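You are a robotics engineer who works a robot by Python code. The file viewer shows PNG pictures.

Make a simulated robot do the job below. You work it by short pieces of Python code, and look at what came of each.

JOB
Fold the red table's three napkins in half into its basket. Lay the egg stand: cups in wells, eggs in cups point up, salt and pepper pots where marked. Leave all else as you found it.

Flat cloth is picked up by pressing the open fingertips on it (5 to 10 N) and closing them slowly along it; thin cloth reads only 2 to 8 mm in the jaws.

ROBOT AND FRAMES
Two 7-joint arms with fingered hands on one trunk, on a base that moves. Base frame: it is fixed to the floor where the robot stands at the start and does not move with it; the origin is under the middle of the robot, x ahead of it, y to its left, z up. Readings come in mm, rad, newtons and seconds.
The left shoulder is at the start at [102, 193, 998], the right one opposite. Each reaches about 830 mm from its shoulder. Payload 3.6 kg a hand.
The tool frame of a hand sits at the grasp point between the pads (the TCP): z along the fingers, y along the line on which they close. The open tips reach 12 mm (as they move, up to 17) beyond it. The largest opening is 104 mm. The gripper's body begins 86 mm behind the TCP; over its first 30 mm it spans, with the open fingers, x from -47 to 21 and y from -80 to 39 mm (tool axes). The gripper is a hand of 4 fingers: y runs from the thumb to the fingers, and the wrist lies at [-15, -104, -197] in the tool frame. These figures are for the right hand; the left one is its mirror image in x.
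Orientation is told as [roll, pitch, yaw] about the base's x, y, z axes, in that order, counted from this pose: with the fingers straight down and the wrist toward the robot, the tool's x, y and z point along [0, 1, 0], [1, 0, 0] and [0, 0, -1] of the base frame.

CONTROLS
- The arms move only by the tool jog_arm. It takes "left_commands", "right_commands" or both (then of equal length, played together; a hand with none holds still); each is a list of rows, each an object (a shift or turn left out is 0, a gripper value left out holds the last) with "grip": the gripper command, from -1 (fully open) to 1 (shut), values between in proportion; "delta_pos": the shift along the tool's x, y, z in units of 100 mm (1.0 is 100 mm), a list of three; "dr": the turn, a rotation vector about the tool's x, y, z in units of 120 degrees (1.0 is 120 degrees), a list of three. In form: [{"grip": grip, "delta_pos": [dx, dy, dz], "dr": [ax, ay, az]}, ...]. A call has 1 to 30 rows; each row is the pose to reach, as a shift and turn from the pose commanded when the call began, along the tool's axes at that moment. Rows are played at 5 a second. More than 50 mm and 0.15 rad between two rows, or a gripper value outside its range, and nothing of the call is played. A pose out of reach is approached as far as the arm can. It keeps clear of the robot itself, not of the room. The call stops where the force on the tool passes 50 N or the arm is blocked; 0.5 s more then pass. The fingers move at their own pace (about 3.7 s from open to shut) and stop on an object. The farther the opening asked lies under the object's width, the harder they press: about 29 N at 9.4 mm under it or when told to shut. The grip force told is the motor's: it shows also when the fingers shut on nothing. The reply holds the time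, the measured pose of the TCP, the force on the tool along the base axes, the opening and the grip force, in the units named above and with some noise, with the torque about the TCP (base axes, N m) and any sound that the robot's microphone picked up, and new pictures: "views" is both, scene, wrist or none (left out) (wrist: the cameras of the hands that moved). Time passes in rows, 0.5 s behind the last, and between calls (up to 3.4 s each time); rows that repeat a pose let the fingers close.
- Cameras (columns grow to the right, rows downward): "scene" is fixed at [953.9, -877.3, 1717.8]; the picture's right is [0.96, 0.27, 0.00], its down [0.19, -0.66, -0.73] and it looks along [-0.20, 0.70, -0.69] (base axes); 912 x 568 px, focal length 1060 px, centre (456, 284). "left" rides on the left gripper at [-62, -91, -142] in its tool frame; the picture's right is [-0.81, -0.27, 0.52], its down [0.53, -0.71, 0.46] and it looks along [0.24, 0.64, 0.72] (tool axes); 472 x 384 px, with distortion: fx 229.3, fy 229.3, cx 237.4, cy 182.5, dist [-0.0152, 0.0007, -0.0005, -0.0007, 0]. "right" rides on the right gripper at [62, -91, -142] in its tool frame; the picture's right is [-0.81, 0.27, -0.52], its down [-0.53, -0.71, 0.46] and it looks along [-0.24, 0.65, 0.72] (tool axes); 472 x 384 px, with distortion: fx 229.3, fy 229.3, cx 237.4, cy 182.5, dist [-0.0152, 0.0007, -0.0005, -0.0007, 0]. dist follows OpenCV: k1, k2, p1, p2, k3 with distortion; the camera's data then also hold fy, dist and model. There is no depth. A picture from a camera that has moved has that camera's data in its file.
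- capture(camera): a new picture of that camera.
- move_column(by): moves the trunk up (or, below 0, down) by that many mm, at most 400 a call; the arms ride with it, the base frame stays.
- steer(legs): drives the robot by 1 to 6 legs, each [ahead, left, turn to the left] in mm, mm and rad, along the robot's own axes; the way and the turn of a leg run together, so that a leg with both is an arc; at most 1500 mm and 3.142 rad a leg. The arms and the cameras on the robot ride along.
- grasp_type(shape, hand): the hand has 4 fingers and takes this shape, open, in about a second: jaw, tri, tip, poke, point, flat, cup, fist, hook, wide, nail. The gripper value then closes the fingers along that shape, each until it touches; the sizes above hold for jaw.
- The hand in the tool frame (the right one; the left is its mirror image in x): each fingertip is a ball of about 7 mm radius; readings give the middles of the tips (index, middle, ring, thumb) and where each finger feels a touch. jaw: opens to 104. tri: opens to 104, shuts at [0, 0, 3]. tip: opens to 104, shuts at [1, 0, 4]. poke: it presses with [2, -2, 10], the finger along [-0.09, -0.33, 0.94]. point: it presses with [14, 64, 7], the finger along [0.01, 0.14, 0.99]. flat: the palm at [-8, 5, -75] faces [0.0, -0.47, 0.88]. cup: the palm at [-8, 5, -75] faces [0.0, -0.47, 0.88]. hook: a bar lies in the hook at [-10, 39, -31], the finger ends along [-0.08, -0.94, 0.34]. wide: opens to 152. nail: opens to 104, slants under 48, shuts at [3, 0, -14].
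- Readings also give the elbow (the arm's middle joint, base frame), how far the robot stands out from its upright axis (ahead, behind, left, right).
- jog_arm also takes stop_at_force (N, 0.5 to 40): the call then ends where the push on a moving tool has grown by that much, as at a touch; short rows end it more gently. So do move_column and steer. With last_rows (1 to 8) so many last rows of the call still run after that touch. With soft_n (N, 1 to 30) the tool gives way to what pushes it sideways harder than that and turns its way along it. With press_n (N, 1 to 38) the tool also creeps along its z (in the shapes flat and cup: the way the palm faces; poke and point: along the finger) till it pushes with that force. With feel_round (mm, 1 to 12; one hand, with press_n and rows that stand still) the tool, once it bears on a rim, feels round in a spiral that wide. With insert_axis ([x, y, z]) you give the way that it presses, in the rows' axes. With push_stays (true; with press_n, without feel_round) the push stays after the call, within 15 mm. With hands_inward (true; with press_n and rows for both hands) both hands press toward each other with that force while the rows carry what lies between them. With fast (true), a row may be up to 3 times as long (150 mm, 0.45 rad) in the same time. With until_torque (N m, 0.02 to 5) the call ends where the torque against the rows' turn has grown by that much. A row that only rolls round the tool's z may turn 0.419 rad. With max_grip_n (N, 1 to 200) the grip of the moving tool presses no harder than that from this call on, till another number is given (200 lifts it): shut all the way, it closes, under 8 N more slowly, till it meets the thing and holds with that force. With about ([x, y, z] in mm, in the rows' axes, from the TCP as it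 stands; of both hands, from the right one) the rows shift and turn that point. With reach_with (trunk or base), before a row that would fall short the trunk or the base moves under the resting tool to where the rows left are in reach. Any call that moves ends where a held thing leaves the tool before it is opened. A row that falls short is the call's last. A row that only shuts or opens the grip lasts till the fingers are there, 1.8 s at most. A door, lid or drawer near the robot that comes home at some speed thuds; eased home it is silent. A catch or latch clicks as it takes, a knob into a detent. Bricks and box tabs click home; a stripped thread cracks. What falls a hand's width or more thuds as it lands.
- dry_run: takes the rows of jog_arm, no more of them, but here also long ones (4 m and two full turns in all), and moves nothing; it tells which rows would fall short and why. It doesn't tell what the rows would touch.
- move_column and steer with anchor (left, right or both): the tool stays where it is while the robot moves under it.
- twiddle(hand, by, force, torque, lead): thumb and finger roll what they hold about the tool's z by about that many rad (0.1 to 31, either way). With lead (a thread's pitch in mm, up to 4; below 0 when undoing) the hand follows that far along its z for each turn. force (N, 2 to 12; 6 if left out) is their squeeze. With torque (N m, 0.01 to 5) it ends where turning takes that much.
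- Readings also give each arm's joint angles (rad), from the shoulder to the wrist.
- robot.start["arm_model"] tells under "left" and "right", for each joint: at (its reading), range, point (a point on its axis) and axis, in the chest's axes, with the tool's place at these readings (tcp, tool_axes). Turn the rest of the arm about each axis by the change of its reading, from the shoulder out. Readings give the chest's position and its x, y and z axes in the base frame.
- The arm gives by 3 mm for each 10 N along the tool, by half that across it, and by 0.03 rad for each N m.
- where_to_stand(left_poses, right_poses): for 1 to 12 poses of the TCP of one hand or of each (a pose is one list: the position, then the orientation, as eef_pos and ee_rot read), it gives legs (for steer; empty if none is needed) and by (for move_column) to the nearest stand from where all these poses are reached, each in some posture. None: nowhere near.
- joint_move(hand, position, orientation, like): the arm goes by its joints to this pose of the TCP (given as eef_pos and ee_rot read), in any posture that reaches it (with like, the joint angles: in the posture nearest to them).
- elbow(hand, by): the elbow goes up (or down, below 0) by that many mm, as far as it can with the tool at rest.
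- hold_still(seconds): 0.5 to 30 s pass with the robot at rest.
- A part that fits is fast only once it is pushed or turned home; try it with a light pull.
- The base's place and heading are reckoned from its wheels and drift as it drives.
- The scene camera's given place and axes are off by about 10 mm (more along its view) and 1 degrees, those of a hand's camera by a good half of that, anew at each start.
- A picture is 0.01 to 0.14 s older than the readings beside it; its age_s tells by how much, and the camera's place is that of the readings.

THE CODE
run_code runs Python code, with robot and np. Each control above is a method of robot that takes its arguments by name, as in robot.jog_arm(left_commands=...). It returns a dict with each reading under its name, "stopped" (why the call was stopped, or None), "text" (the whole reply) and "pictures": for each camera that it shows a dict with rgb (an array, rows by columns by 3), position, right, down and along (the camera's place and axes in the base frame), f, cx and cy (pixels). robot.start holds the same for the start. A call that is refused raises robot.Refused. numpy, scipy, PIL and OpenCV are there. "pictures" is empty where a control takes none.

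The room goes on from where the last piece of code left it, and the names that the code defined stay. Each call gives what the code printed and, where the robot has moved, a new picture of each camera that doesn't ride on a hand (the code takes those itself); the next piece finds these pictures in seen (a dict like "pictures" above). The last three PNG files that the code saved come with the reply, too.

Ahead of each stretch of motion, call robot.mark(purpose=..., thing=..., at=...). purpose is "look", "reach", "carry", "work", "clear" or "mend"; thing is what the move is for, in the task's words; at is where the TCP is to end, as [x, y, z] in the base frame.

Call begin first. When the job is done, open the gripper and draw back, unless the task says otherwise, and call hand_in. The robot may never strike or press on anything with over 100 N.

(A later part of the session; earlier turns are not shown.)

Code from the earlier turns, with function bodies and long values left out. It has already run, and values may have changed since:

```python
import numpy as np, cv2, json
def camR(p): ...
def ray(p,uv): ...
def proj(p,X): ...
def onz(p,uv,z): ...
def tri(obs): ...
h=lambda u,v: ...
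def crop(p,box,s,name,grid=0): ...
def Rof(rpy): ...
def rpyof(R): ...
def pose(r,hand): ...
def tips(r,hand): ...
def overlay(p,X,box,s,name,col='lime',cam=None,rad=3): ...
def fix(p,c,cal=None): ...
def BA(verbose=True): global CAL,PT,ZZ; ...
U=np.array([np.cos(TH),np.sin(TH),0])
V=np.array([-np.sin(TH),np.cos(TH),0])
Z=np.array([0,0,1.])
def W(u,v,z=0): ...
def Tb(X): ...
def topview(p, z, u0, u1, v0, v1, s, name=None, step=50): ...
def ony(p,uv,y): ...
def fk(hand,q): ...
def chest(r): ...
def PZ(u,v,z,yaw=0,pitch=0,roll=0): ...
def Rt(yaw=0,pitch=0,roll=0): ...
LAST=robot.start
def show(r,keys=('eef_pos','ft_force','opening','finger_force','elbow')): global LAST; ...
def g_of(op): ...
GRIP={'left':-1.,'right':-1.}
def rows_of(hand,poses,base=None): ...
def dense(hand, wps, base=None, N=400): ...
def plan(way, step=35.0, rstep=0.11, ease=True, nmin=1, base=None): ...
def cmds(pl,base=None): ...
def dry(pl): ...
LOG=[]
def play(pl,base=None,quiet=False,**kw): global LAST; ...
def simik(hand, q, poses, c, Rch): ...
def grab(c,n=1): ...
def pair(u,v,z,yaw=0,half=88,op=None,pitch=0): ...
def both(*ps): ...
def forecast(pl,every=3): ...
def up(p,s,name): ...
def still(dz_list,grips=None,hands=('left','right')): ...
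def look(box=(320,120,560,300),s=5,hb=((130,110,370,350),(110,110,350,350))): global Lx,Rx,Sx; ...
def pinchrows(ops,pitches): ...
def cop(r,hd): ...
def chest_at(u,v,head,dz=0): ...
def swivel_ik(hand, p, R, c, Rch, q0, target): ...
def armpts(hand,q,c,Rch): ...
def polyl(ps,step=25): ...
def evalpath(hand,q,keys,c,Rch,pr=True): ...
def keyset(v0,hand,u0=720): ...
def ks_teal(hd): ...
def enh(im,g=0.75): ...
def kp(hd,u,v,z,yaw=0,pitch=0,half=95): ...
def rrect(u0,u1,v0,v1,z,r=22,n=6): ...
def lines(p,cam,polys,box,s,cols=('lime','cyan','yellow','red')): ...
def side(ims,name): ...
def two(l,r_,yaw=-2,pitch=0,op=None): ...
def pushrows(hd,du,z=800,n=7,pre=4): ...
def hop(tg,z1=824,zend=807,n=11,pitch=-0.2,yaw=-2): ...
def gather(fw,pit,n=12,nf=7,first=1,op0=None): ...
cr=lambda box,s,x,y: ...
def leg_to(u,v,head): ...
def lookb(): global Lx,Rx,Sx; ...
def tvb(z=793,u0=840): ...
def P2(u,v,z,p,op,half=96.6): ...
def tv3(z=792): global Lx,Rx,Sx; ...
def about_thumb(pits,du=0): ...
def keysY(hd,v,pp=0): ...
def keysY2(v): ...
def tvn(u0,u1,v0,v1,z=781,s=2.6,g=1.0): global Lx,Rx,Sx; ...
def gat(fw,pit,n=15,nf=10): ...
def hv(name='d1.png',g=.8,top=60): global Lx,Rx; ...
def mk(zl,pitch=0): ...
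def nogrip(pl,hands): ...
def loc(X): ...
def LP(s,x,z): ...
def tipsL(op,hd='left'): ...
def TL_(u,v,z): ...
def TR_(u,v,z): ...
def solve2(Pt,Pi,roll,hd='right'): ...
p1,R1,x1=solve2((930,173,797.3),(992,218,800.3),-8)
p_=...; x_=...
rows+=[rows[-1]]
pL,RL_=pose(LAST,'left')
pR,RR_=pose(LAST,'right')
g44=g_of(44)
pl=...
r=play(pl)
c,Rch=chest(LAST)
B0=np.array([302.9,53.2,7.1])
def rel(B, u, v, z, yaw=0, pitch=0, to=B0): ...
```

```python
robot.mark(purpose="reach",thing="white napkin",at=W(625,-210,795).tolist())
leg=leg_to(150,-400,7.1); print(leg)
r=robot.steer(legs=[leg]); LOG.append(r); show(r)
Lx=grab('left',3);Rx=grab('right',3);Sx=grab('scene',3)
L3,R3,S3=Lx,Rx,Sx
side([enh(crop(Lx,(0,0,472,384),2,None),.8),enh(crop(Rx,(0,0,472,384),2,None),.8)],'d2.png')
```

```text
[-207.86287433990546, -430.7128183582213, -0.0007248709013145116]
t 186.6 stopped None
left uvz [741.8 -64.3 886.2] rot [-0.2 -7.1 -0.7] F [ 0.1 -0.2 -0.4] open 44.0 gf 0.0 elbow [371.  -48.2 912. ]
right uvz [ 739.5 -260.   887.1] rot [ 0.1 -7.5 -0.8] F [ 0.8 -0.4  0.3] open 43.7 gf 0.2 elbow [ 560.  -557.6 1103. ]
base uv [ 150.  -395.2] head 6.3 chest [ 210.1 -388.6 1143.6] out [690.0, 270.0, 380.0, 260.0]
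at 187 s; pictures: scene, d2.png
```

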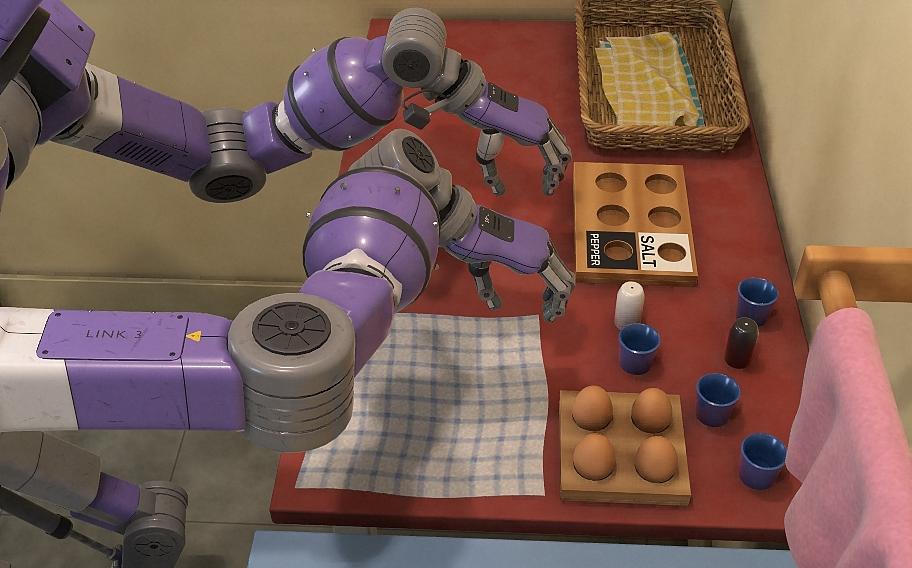

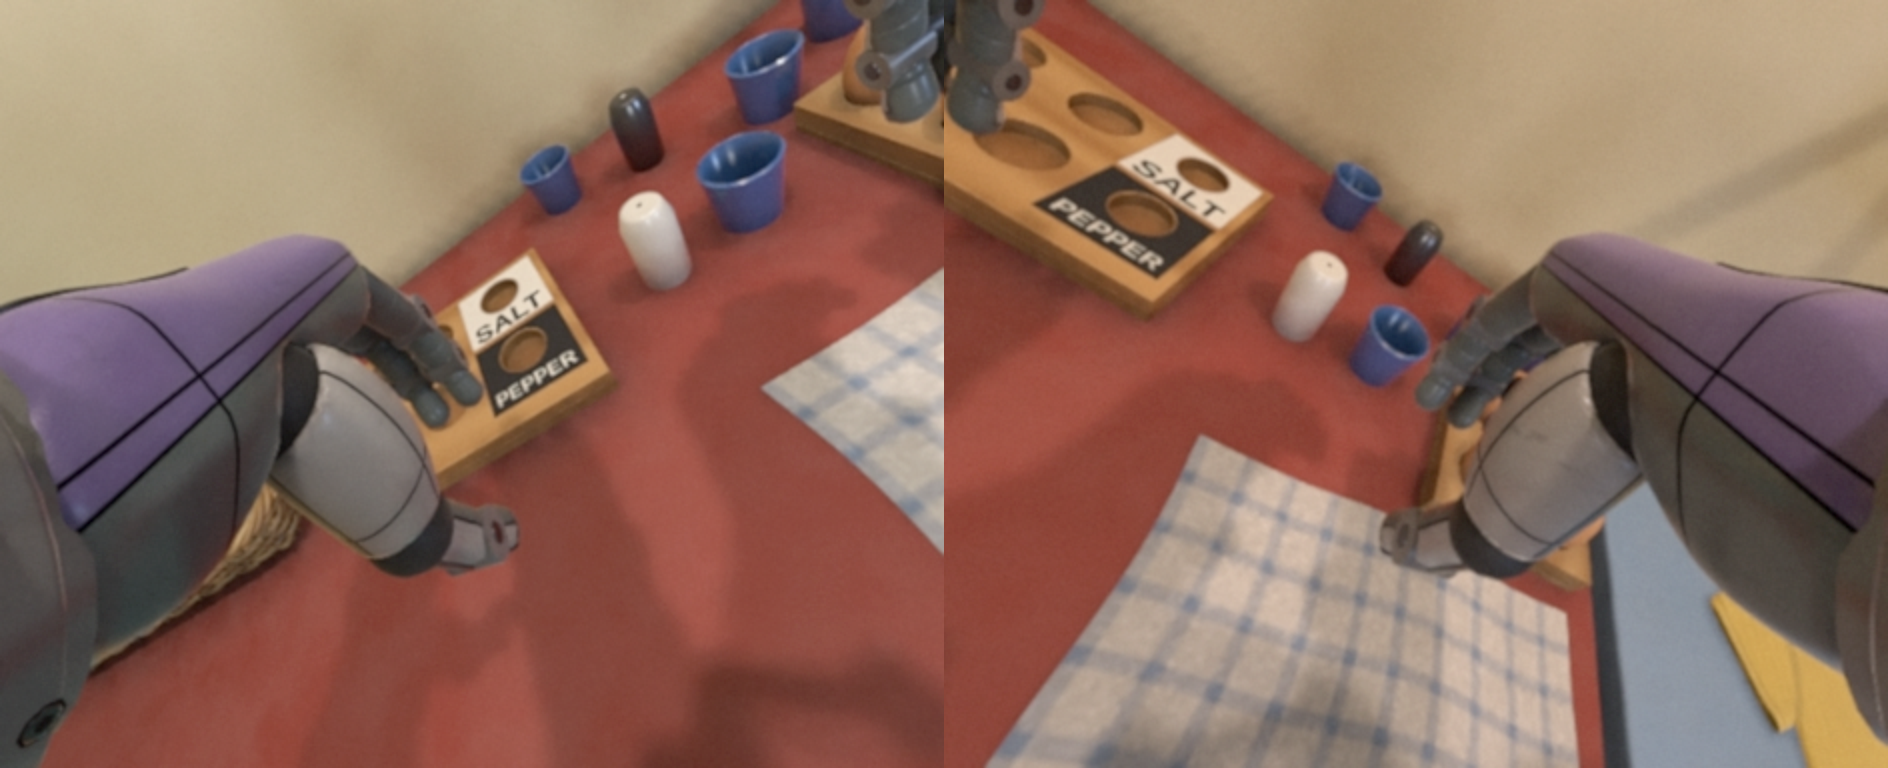

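```python
side([topview(fix(R3,'right'),781,490,800,-470,-150,2.6,None,20),topview(fix(S3,'scene'),781,490,800,-470,-150,2.6,None,20)],'c1.png')
X,e=tri([(fix(L3,'left'),(763/2-.25,386/2-.25)),(fix(R3,'right'),((1201-944)/2-.25,435/2-.25))]); print(Tb(X),e)
```

```text
[ 761.3 -181.3  785.2] [np.float64(0.22251963626229146), np.float64(0.2225196362621529)]
at 187 s; pictures: c1.png
```

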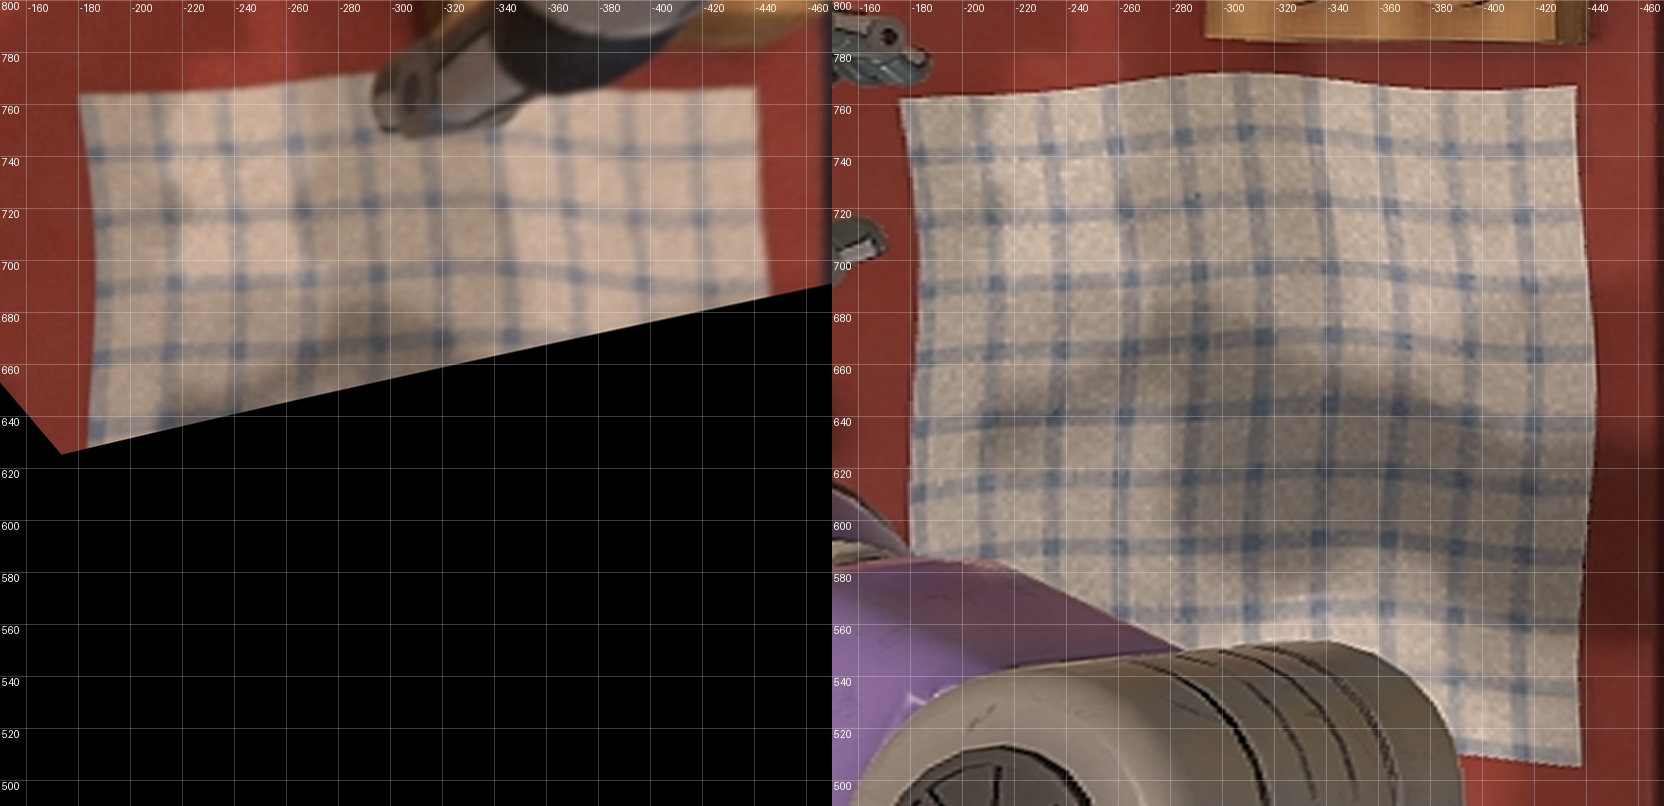

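```python
robot.mark(purpose="reach",thing="white napkin",at=W(626.5,-217,795.5).tolist())
A,B_=(626.5,-217),(628,-411)
pl=plan(both(two((660,-175,868),(660,-370,868),0,-6.5,44),two((629,-214,828),(630,-408,828),0,-6.5,44),two((*A,799),(*B_,799),0,-6.5,44)),step=36)
dry(pl); forecast(pl)
r=play(pl,quiet=True)
if not r['stopped']:
    robot.mark(purpose="work",thing="white napkin",at=W(658.5,-217,795.5).tolist())
    w=both(*([two((*A,795.5),(*B_,795.5),0,-6.5)]*4+[two((A[0]+32*s,A[1],795.5),(B_[0]+32*s,B_[1],795.5),0,-6.5) for s in np.linspace(0,1,8)[1:]]))
    r=play(w,press_n=5)
    for hd in('left','right'): print(hd,cop(r,hd),Tb(tips(r,hd)).round(1).tolist())
tvn(520,800,-470,-160); hv('d1.png',top=100)
```

```text
dry: 9 rows every row is in reach
left fingertips at the last pose, as now bent (base frame): [[690.0, -64.0, 798.0], [686.0, -47.0, 798.0], [682.0, -30.0, 803.0], [631.0, -71.0, 793.0]]
right fingertips at the last pose, as now bent (base frame): [[734.0, -240.0, 798.0], [739.0, -256.0, 798.0], [742.0, -272.0, 802.0], [678.0, -260.0, 793.0]]
left elbow [[366, -52, 905], [336, -77, 874], [288, -104, 845], [268, -106, 840]] err 0.2 q [0.68, 0.3, -0.34, 2.18, 0.11, -1.48, 0.36]
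right elbow [[561, -573, 1104], [552, -650, 1100], [530, -704, 1076], [526, -704, 1060]] err 0.2 q [1.86, 0.61, -1.86, 2.17, -2.73, 1.53, -1.28]
t 191.5 stopped None
left uvz [ 658.3 -216.7  795.2] rot [-0.1 -5.9  0.4] F [-3.3  0.2  4.9] open 44.3 gf 0.1 elbow [ 294.7 -113.2  845. ]
right uvz [ 658.7 -410.8  795.5] rot [ 0.  -6.1  0.1] F [-0.3 -0.2  2.1] open 42.9 gf 0.0 elbow [ 528.  -703.2 1064. ]
base uv [ 150.  -395.4] head 6.3 chest [ 209.3 -389.3 1143.6] out [590.0, 270.0, 330.0, 420.0]
  > left joints allow a turn about the tool's z of: [3.84, -1.047]
  > right joints allow a turn about the tool's z of: [5.061, -1.222]
left -33.2 [[687.8, -222.4, 794.0], [687.4, -205.4, 794.1], [688.3, -188.2, 798.6], [627.7, -216.4, 788.7]]
right -80.7 [[687.8, -404.6, 794.9], [689.0, -420.7, 794.5], [687.9, -437.5, 798.1], [632.2, -409.2, 789.9]]
at 192 s; pictures: scene, c1.png, d1.png
```

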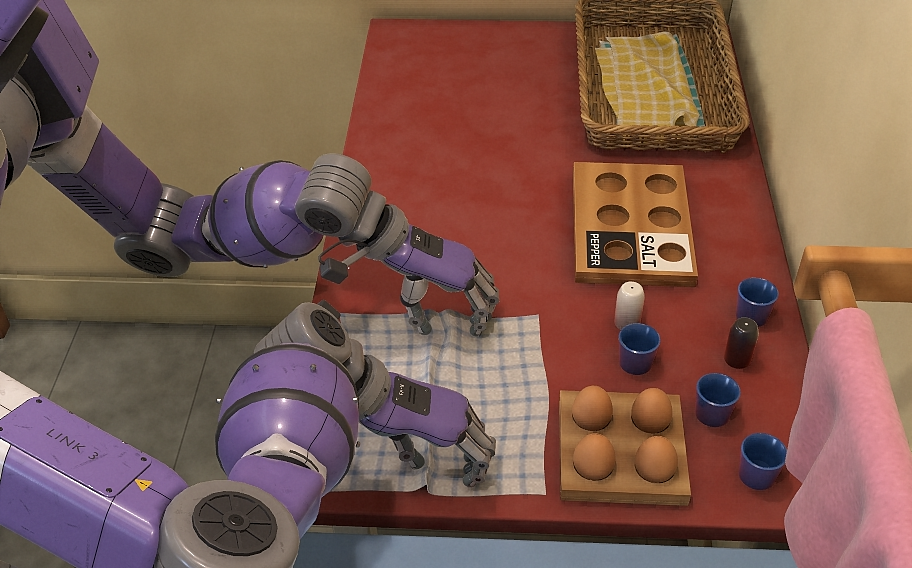

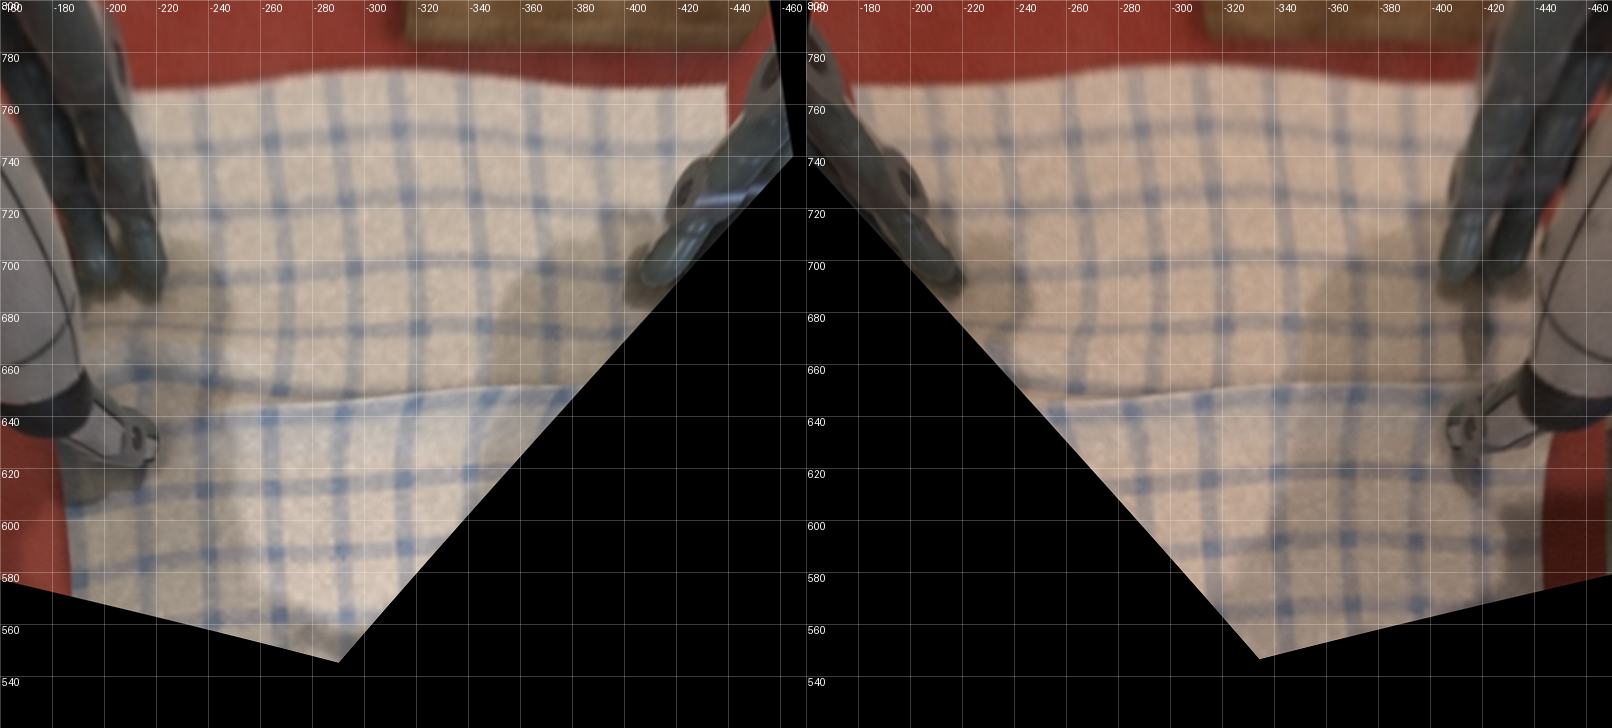

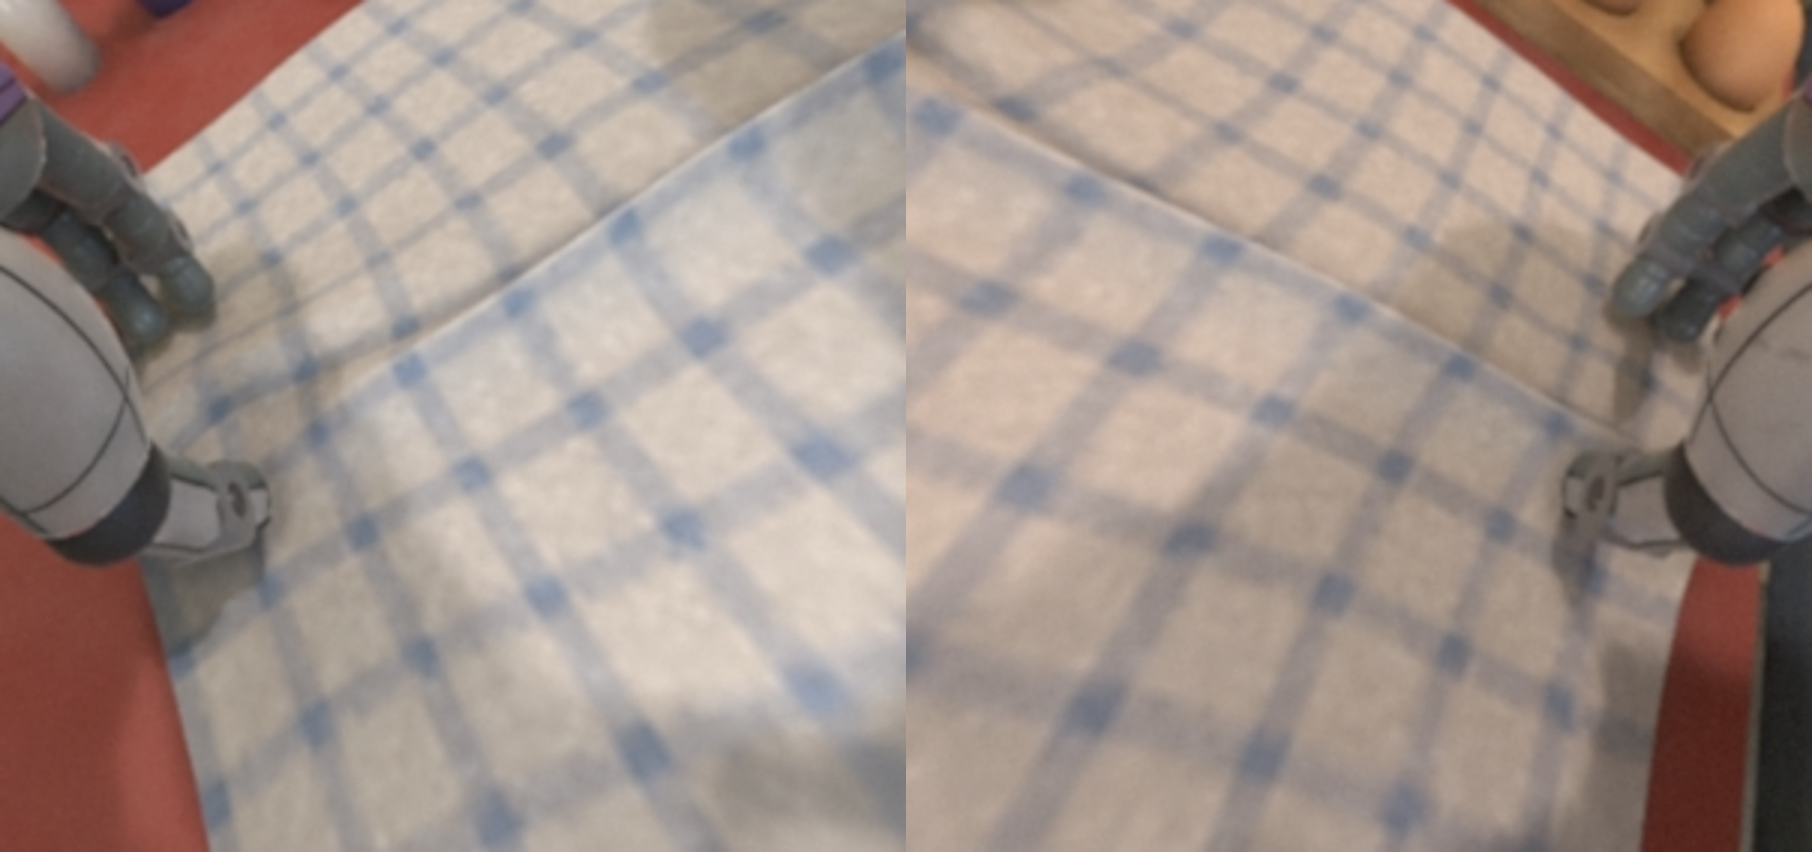

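```python
Sx=grab('scene',4); crop(Sx,(380,290,520,400),7,'d2.png'); crop(Sx,(380,420,520,510),7,'d3.png')
fl,fr,fs=fix(Lx,'left'),fix(Rx,'right'),fix(Sx,'scene'); bl,br=(170,100,472,384),(0,100,302,384)
for nm,a,b in[('4@-265',(408,371),(935-906,118)),('4@-290',(515,300),(1083-906,190)),('4@-315',(624,226),(1222-906,247)),('4@-340',(745,143),(1350-906,307)),('4@-365',(882,62),(1459-906,366)),('5@-265',(405,327),(1015-906,107)),('3@-290',(588,410),(988-906,297)),('6@-315',(468,201),(1228-906,131))]:
    X,e=tri([(fl,cr(bl,3,*a)),(fr,cr(br,3,*b))]); print(nm,Tb(X).round(),np.round(e,1))
```

```text
4@-265 [ 632. -265.  793.] [0.2 0.2]
4@-290 [ 634. -291.  794.] [0.1 0.1]
4@-315 [ 637. -316.  794.] [0.4 0.4]
4@-340 [ 640. -343.  792.] [0.3 0.3]
4@-365 [ 641. -370.  791.] [0.2 0.2]
5@-265 [ 645. -269.  789.] [0.4 0.4]
3@-290 [ 612. -290.  783.] [0.2 0.2]
6@-315 [ 671. -297.  784.] [0.6 0.6]
at 192 s; pictures: d2.png, d3.png
```

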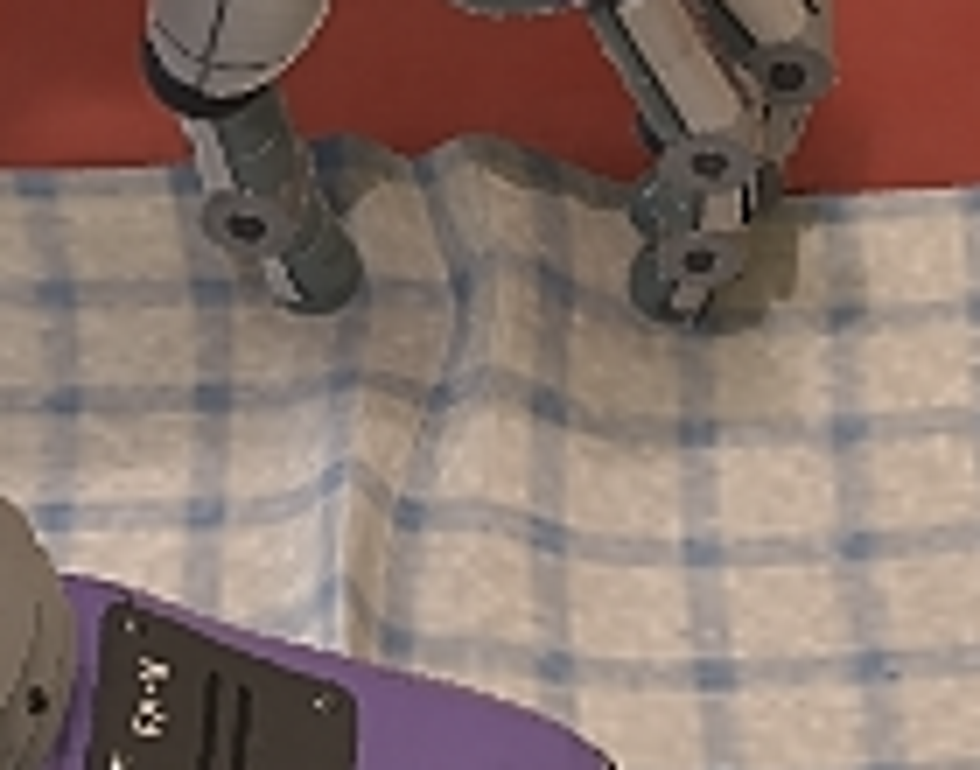

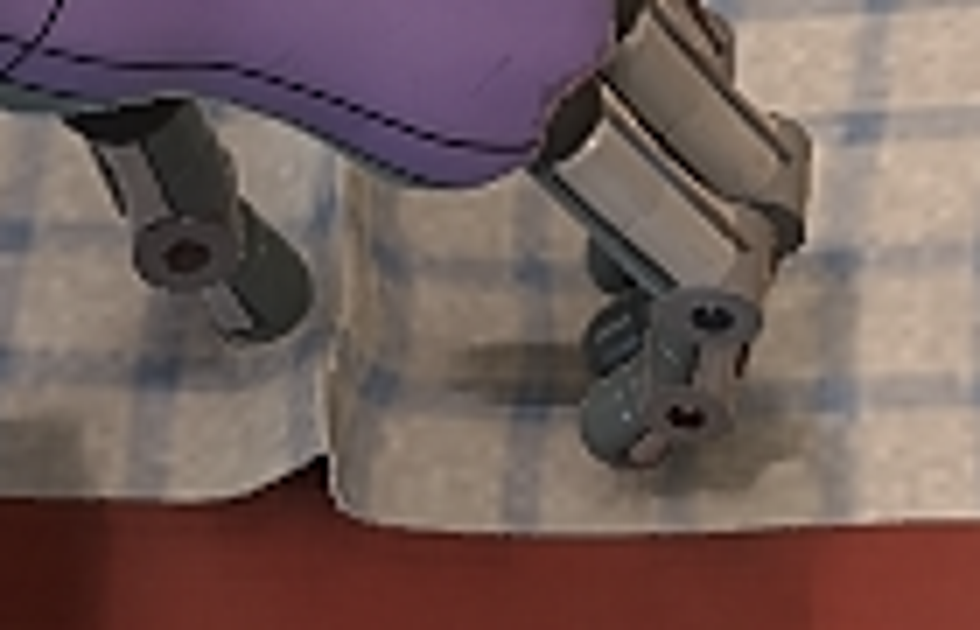

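```python
pl={}
for hd,ut in(('left',628.5),('right',631.5)):
    p,R=pose(LAST,hd); th=Tb(tips(LAST,hd)[3]); rows=[]
    for op,pt in[(39,-6),(34,-5.5),(30,-5),(30,-3),(30,-1),(30,0.3),(30,0.4),(30,0.4)]:
        R_=Rt(0,pt); rows.append((W(ut,Tb(p)[1],th[2]-0.2)-R_@tipsL(op,hd)[3],R_,g_of(op)))
    pl[hd]=rows; print(Tb(rows[0][0]),Tb(rows[-1][0]))
robot.mark(purpose="work",thing="white napkin",at=pl['left'][-1][0].tolist())
r=play(pl,press_n=6,max_grip_n=7)
for hd in('left','right'): print(hd,cop(r,hd),Tb(tips(r,hd)).round(1).tolist())
tvn(560,760,-470,-160,s=3)
Sx=grab('scene',4); crop(Sx,(380,290,520,400),7,'d2.png'); crop(Sx,(380,420,520,510),7,'d3.png')
```

```text
[ 654.9 -216.7  793.7] [ 650.8 -216.7  790.8]
[ 657.9 -410.8  794.8] [ 653.8 -410.8  791.9]
t 193.6 stopped None
left uvz [ 652.8 -216.2  791.3] rot [-0.  -0.3 -0. ] F [ 0.8 -0.2  5.1] open 25.4 gf 1.4 elbow [ 308.8 -114.5  849. ]
right uvz [ 655.  -410.5  791.6] rot [ 0.   0.3 -0. ] F [-0.8 -0.4  5.5] open 28.1 gf 1.5 elbow [ 529.2 -702.5 1068. ]
base uv [ 150.  -395.4] head 6.3 chest [ 209.3 -389.3 1143.7] out [580.0, 270.0, 330.0, 410.0]
  > left joints allow a turn about the tool's z of: [3.665, -1.047]
  > right joints allow a turn about the tool's z of: [5.061, -1.047]
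left -2.5 [[669.5, -222.2, 787.9], [672.6, -205.4, 788.0], [666.3, -188.5, 791.4], [635.6, -217.3, 789.0]]
right -39.0 [[673.0, -404.7, 789.3], [675.0, -421.5, 788.1], [671.3, -437.6, 791.1], [634.7, -410.2, 789.2]]
at 194 s; pictures: scene, c1.png, d2.png, d3.png
```

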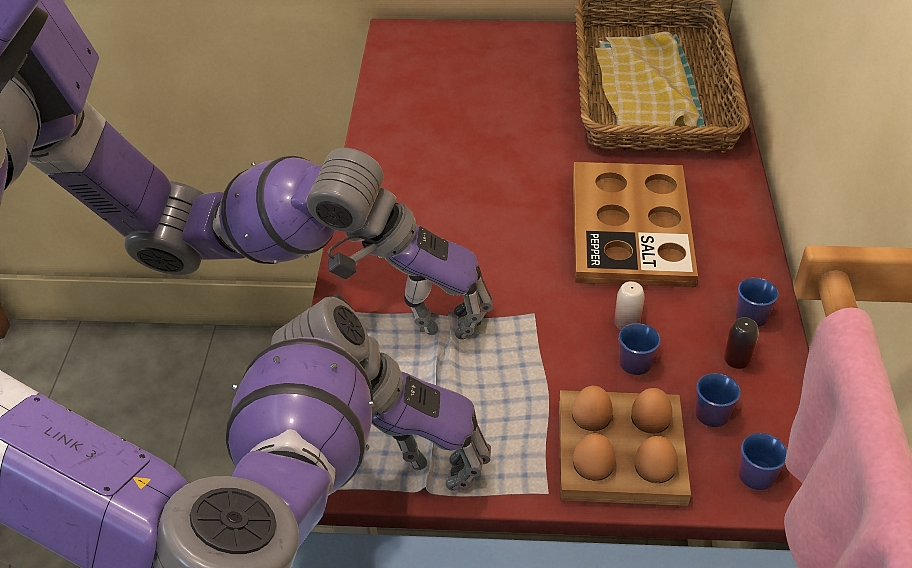

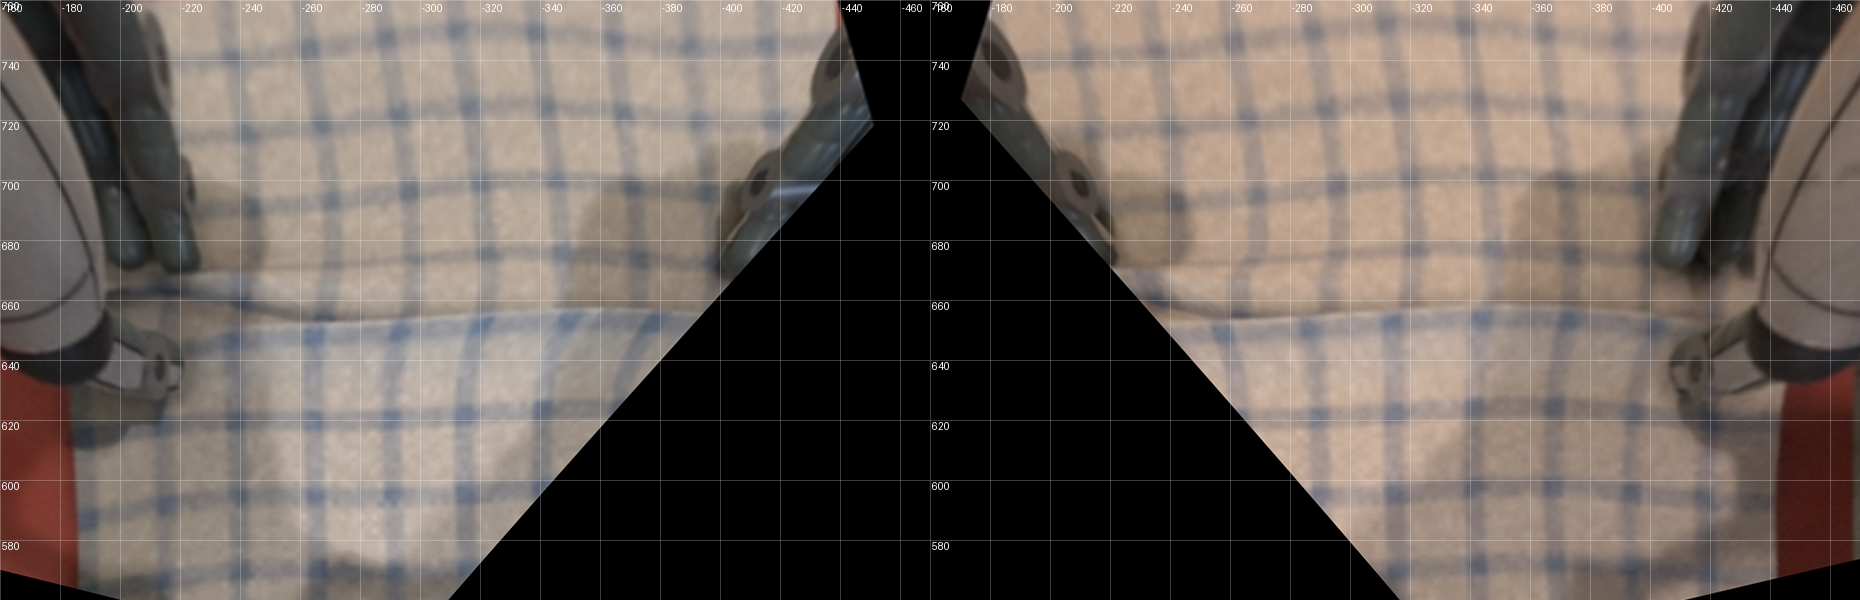

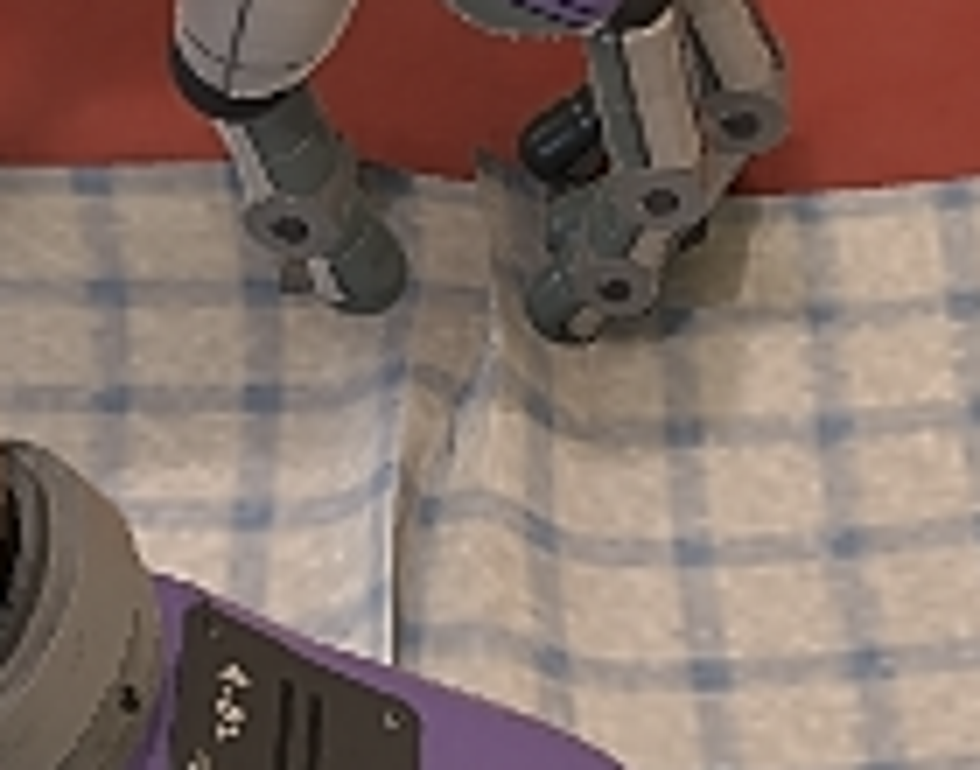

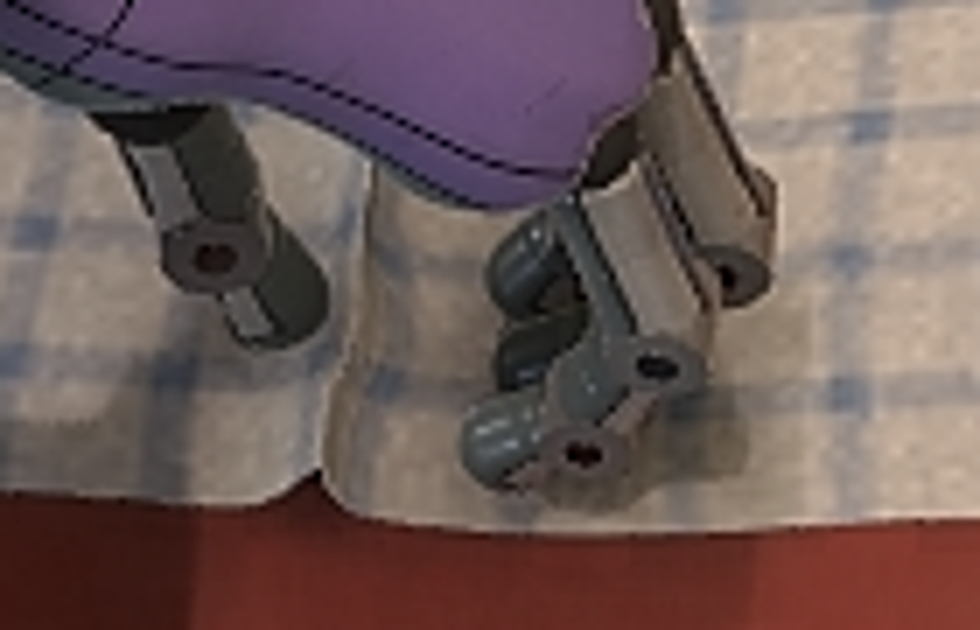

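```python
def gat2(fw,pit,op0,n=10,nf=5): return [dict(delta_pos=[0,0,0],dr=[pit/120,0,0])]+[dict(grip=1.,delta_pos=[0,fw*min(1,(i+1)/nf)/100,0],dr=[pit/120,0,0]) for i in range(n)]
r=robot.jog_arm(left_commands=gat2(-3,0.2,30),right_commands=gat2(-10,1.1,30),press_n=5,max_grip_n=7); LOG.append(r); GRIP.update(left=1.,right=1.); show(r)
for hd in('left','right'): print(hd,cop(r,hd),Tb(tips(r,hd)).round(1).tolist(),r[hd+'_fingertips'])
tvn(560,760,-470,-160,s=3)
Sx=grab('scene',4); crop(Sx,(380,290,520,400),7,'d2.png'); crop(Sx,(380,420,520,510),7,'d3.png')
```

```text
t 196.4 stopped None
left uvz [ 649.7 -216.   791.5] rot [-0.  -0.3 -0. ] F [ 2.3 -0.   4.4] open 14.0 gf 6.9 elbow [ 305.9 -113.8  848. ]
right uvz [ 646.2 -411.   791.3] rot [ 0.  1. -0.] F [ 2.5 -0.8  5.6] open 10.8 gf 7.0 elbow [ 527.8 -704.2 1067. ]
base uv [ 150.  -395.4] head 6.3 chest [ 209.8 -389.3 1143.6] out [570.0, 270.0, 330.0, 420.0]
  > left joints allow a turn about the tool's z of: [3.665, -1.047]
  > right joints allow a turn about the tool's z of: [5.061, -1.047]
left 2.1 [[661.5, -222.3, 787.4], [662.2, -205.0, 788.7], [658.8, -187.6, 791.7], [642.6, -216.6, 789.9]] [[-6.3, 11.8, 4.2], [11.0, 12.5, 2.9], [28.4, 9.1, -0.2], [-0.6, -7.1, 1.6]]
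right -29.2 [[655.8, -404.9, 787.5], [656.2, -422.1, 788.5], [654.1, -437.5, 790.9], [640.2, -410.7, 790.5]] [[6.2, 9.6, 3.6], [-11.0, 10.0, 2.6], [-26.5, 7.9, 0.3], [0.3, -6.0, 0.9]]
at 196 s; pictures: scene, c1.png, d2.png, d3.png
```

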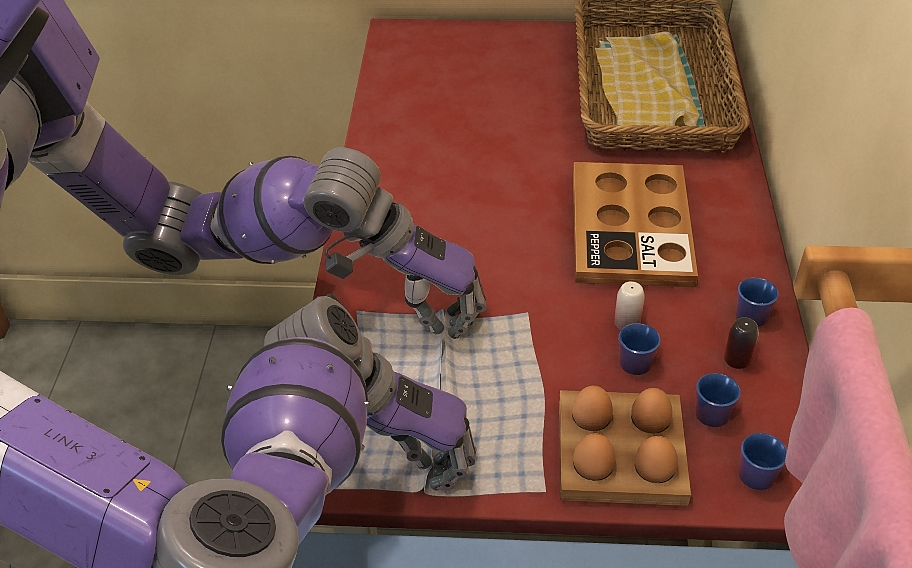

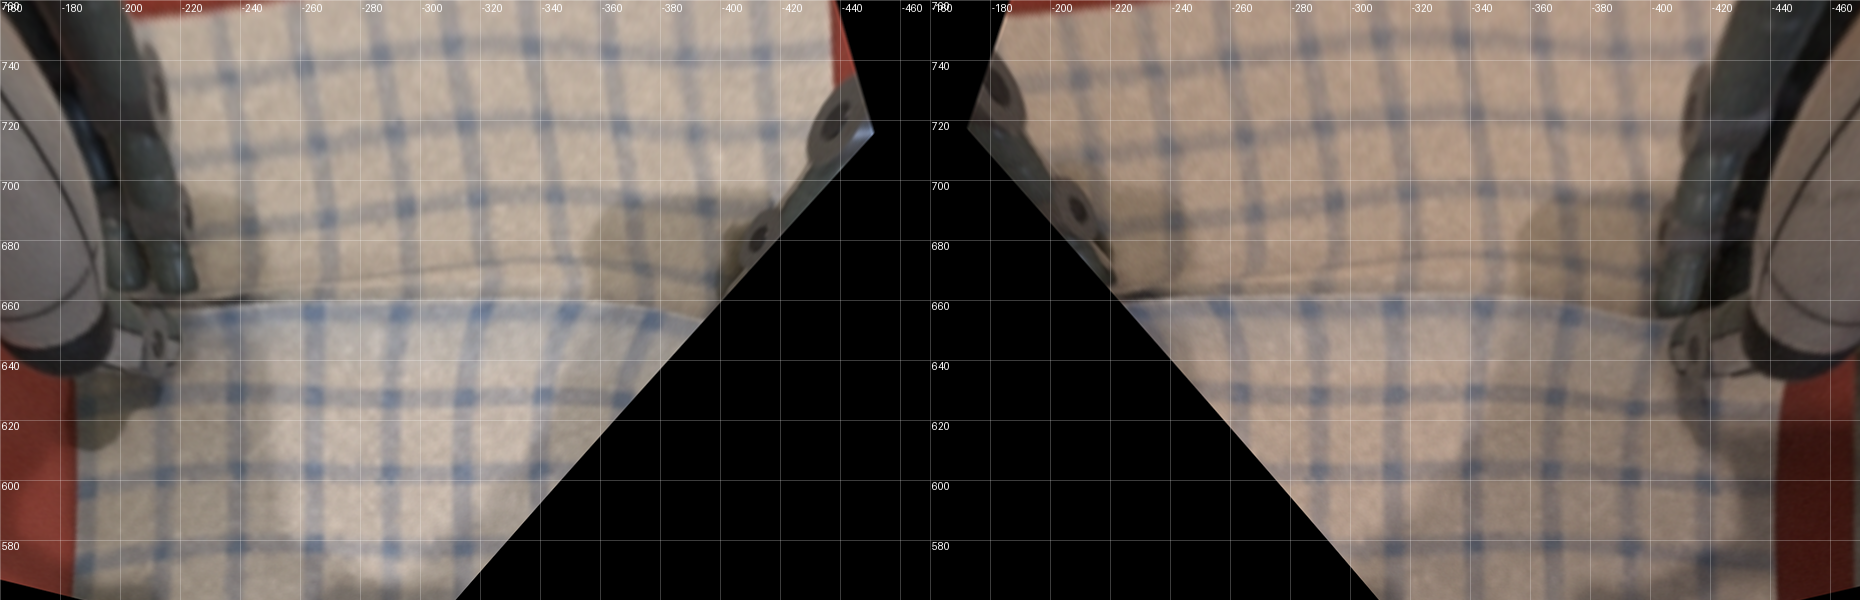

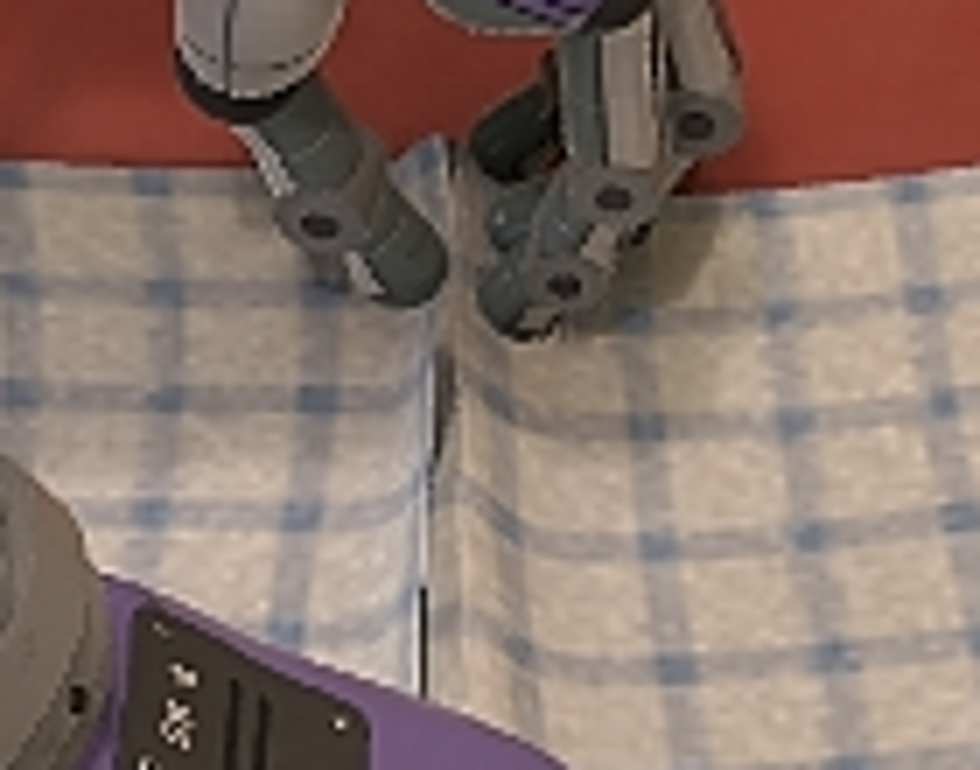

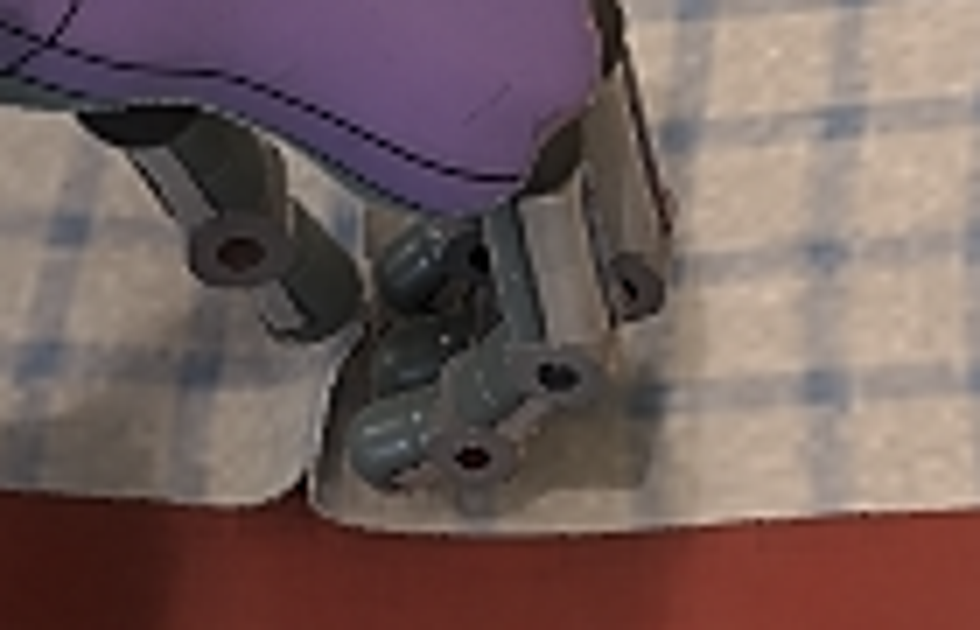

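```python
hd='right'; p,R=pose(LAST,hd); th=Tb(tips(LAST,hd)[3]); rows=[]
for op,pt in[(12,-1.5),(18,-2.5),(24,-2.5),(24,-2.5),(24,0.5),(24,3.5),(24,4),(24,4)]:
    R_=Rt(0,pt); q=Tb(W(638.5,-411,789.6)-R_@tipsL(op,hd)[3]); q[2]=max(q[2],791.4+(0.8 if pt>3 else 0)); rows.append((W(*q),R_,g_of(op)))
print([Tb(x[0]).round(1).tolist() for x in rows])
robot.mark(purpose="mend",thing="white napkin",at=rows[-1][0].tolist())
r=play({hd:rows},press_n=7,max_grip_n=7)
print(hd,cop(r,hd),Tb(tips(r,hd)).round(1).tolist())
tvn(560,760,-470,-160,s=3)
Sx=grab('scene',4); crop(Sx,(380,420,520,510),7,'d3.png')
```

```text
[[651.7, -411.0, 792.3], [654.7, -411.0, 792.7], [657.7, -411.0, 792.8], [657.7, -411.0, 792.8], [657.8, -411.0, 791.8], [657.9, -411.0, 792.2], [657.9, -411.0, 792.2], [657.9, -411.0, 792.2]]
t 198.5 stopped None
left uvz [ 649.8 -216.   792.1] rot [-0.  -0.4 -0. ] F [2.2 0.2 5.3] open 9.7 gf 7.4 elbow [ 306.8 -114.   848. ]
right uvz [ 659.2 -410.8  793.5] rot [0.4 3.9 0. ] F [ 4.1 -1.3  8.1] open 21.3 gf 1.5 elbow [ 529.  -703.4 1072. ]
base uv [ 150.  -395.4] head 6.3 chest [ 209.6 -389.4 1143.6] out [570.0, 270.0, 330.0, 410.0]
  > right joints allow a turn about the tool's z of: [5.061, -1.047]
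right 4.8 [[677.7, -404.8, 788.6], [676.5, -421.1, 788.0], [671.8, -437.8, 792.3], [643.8, -410.0, 792.6]]
at 199 s; pictures: scene, c1.png, d3.png
```

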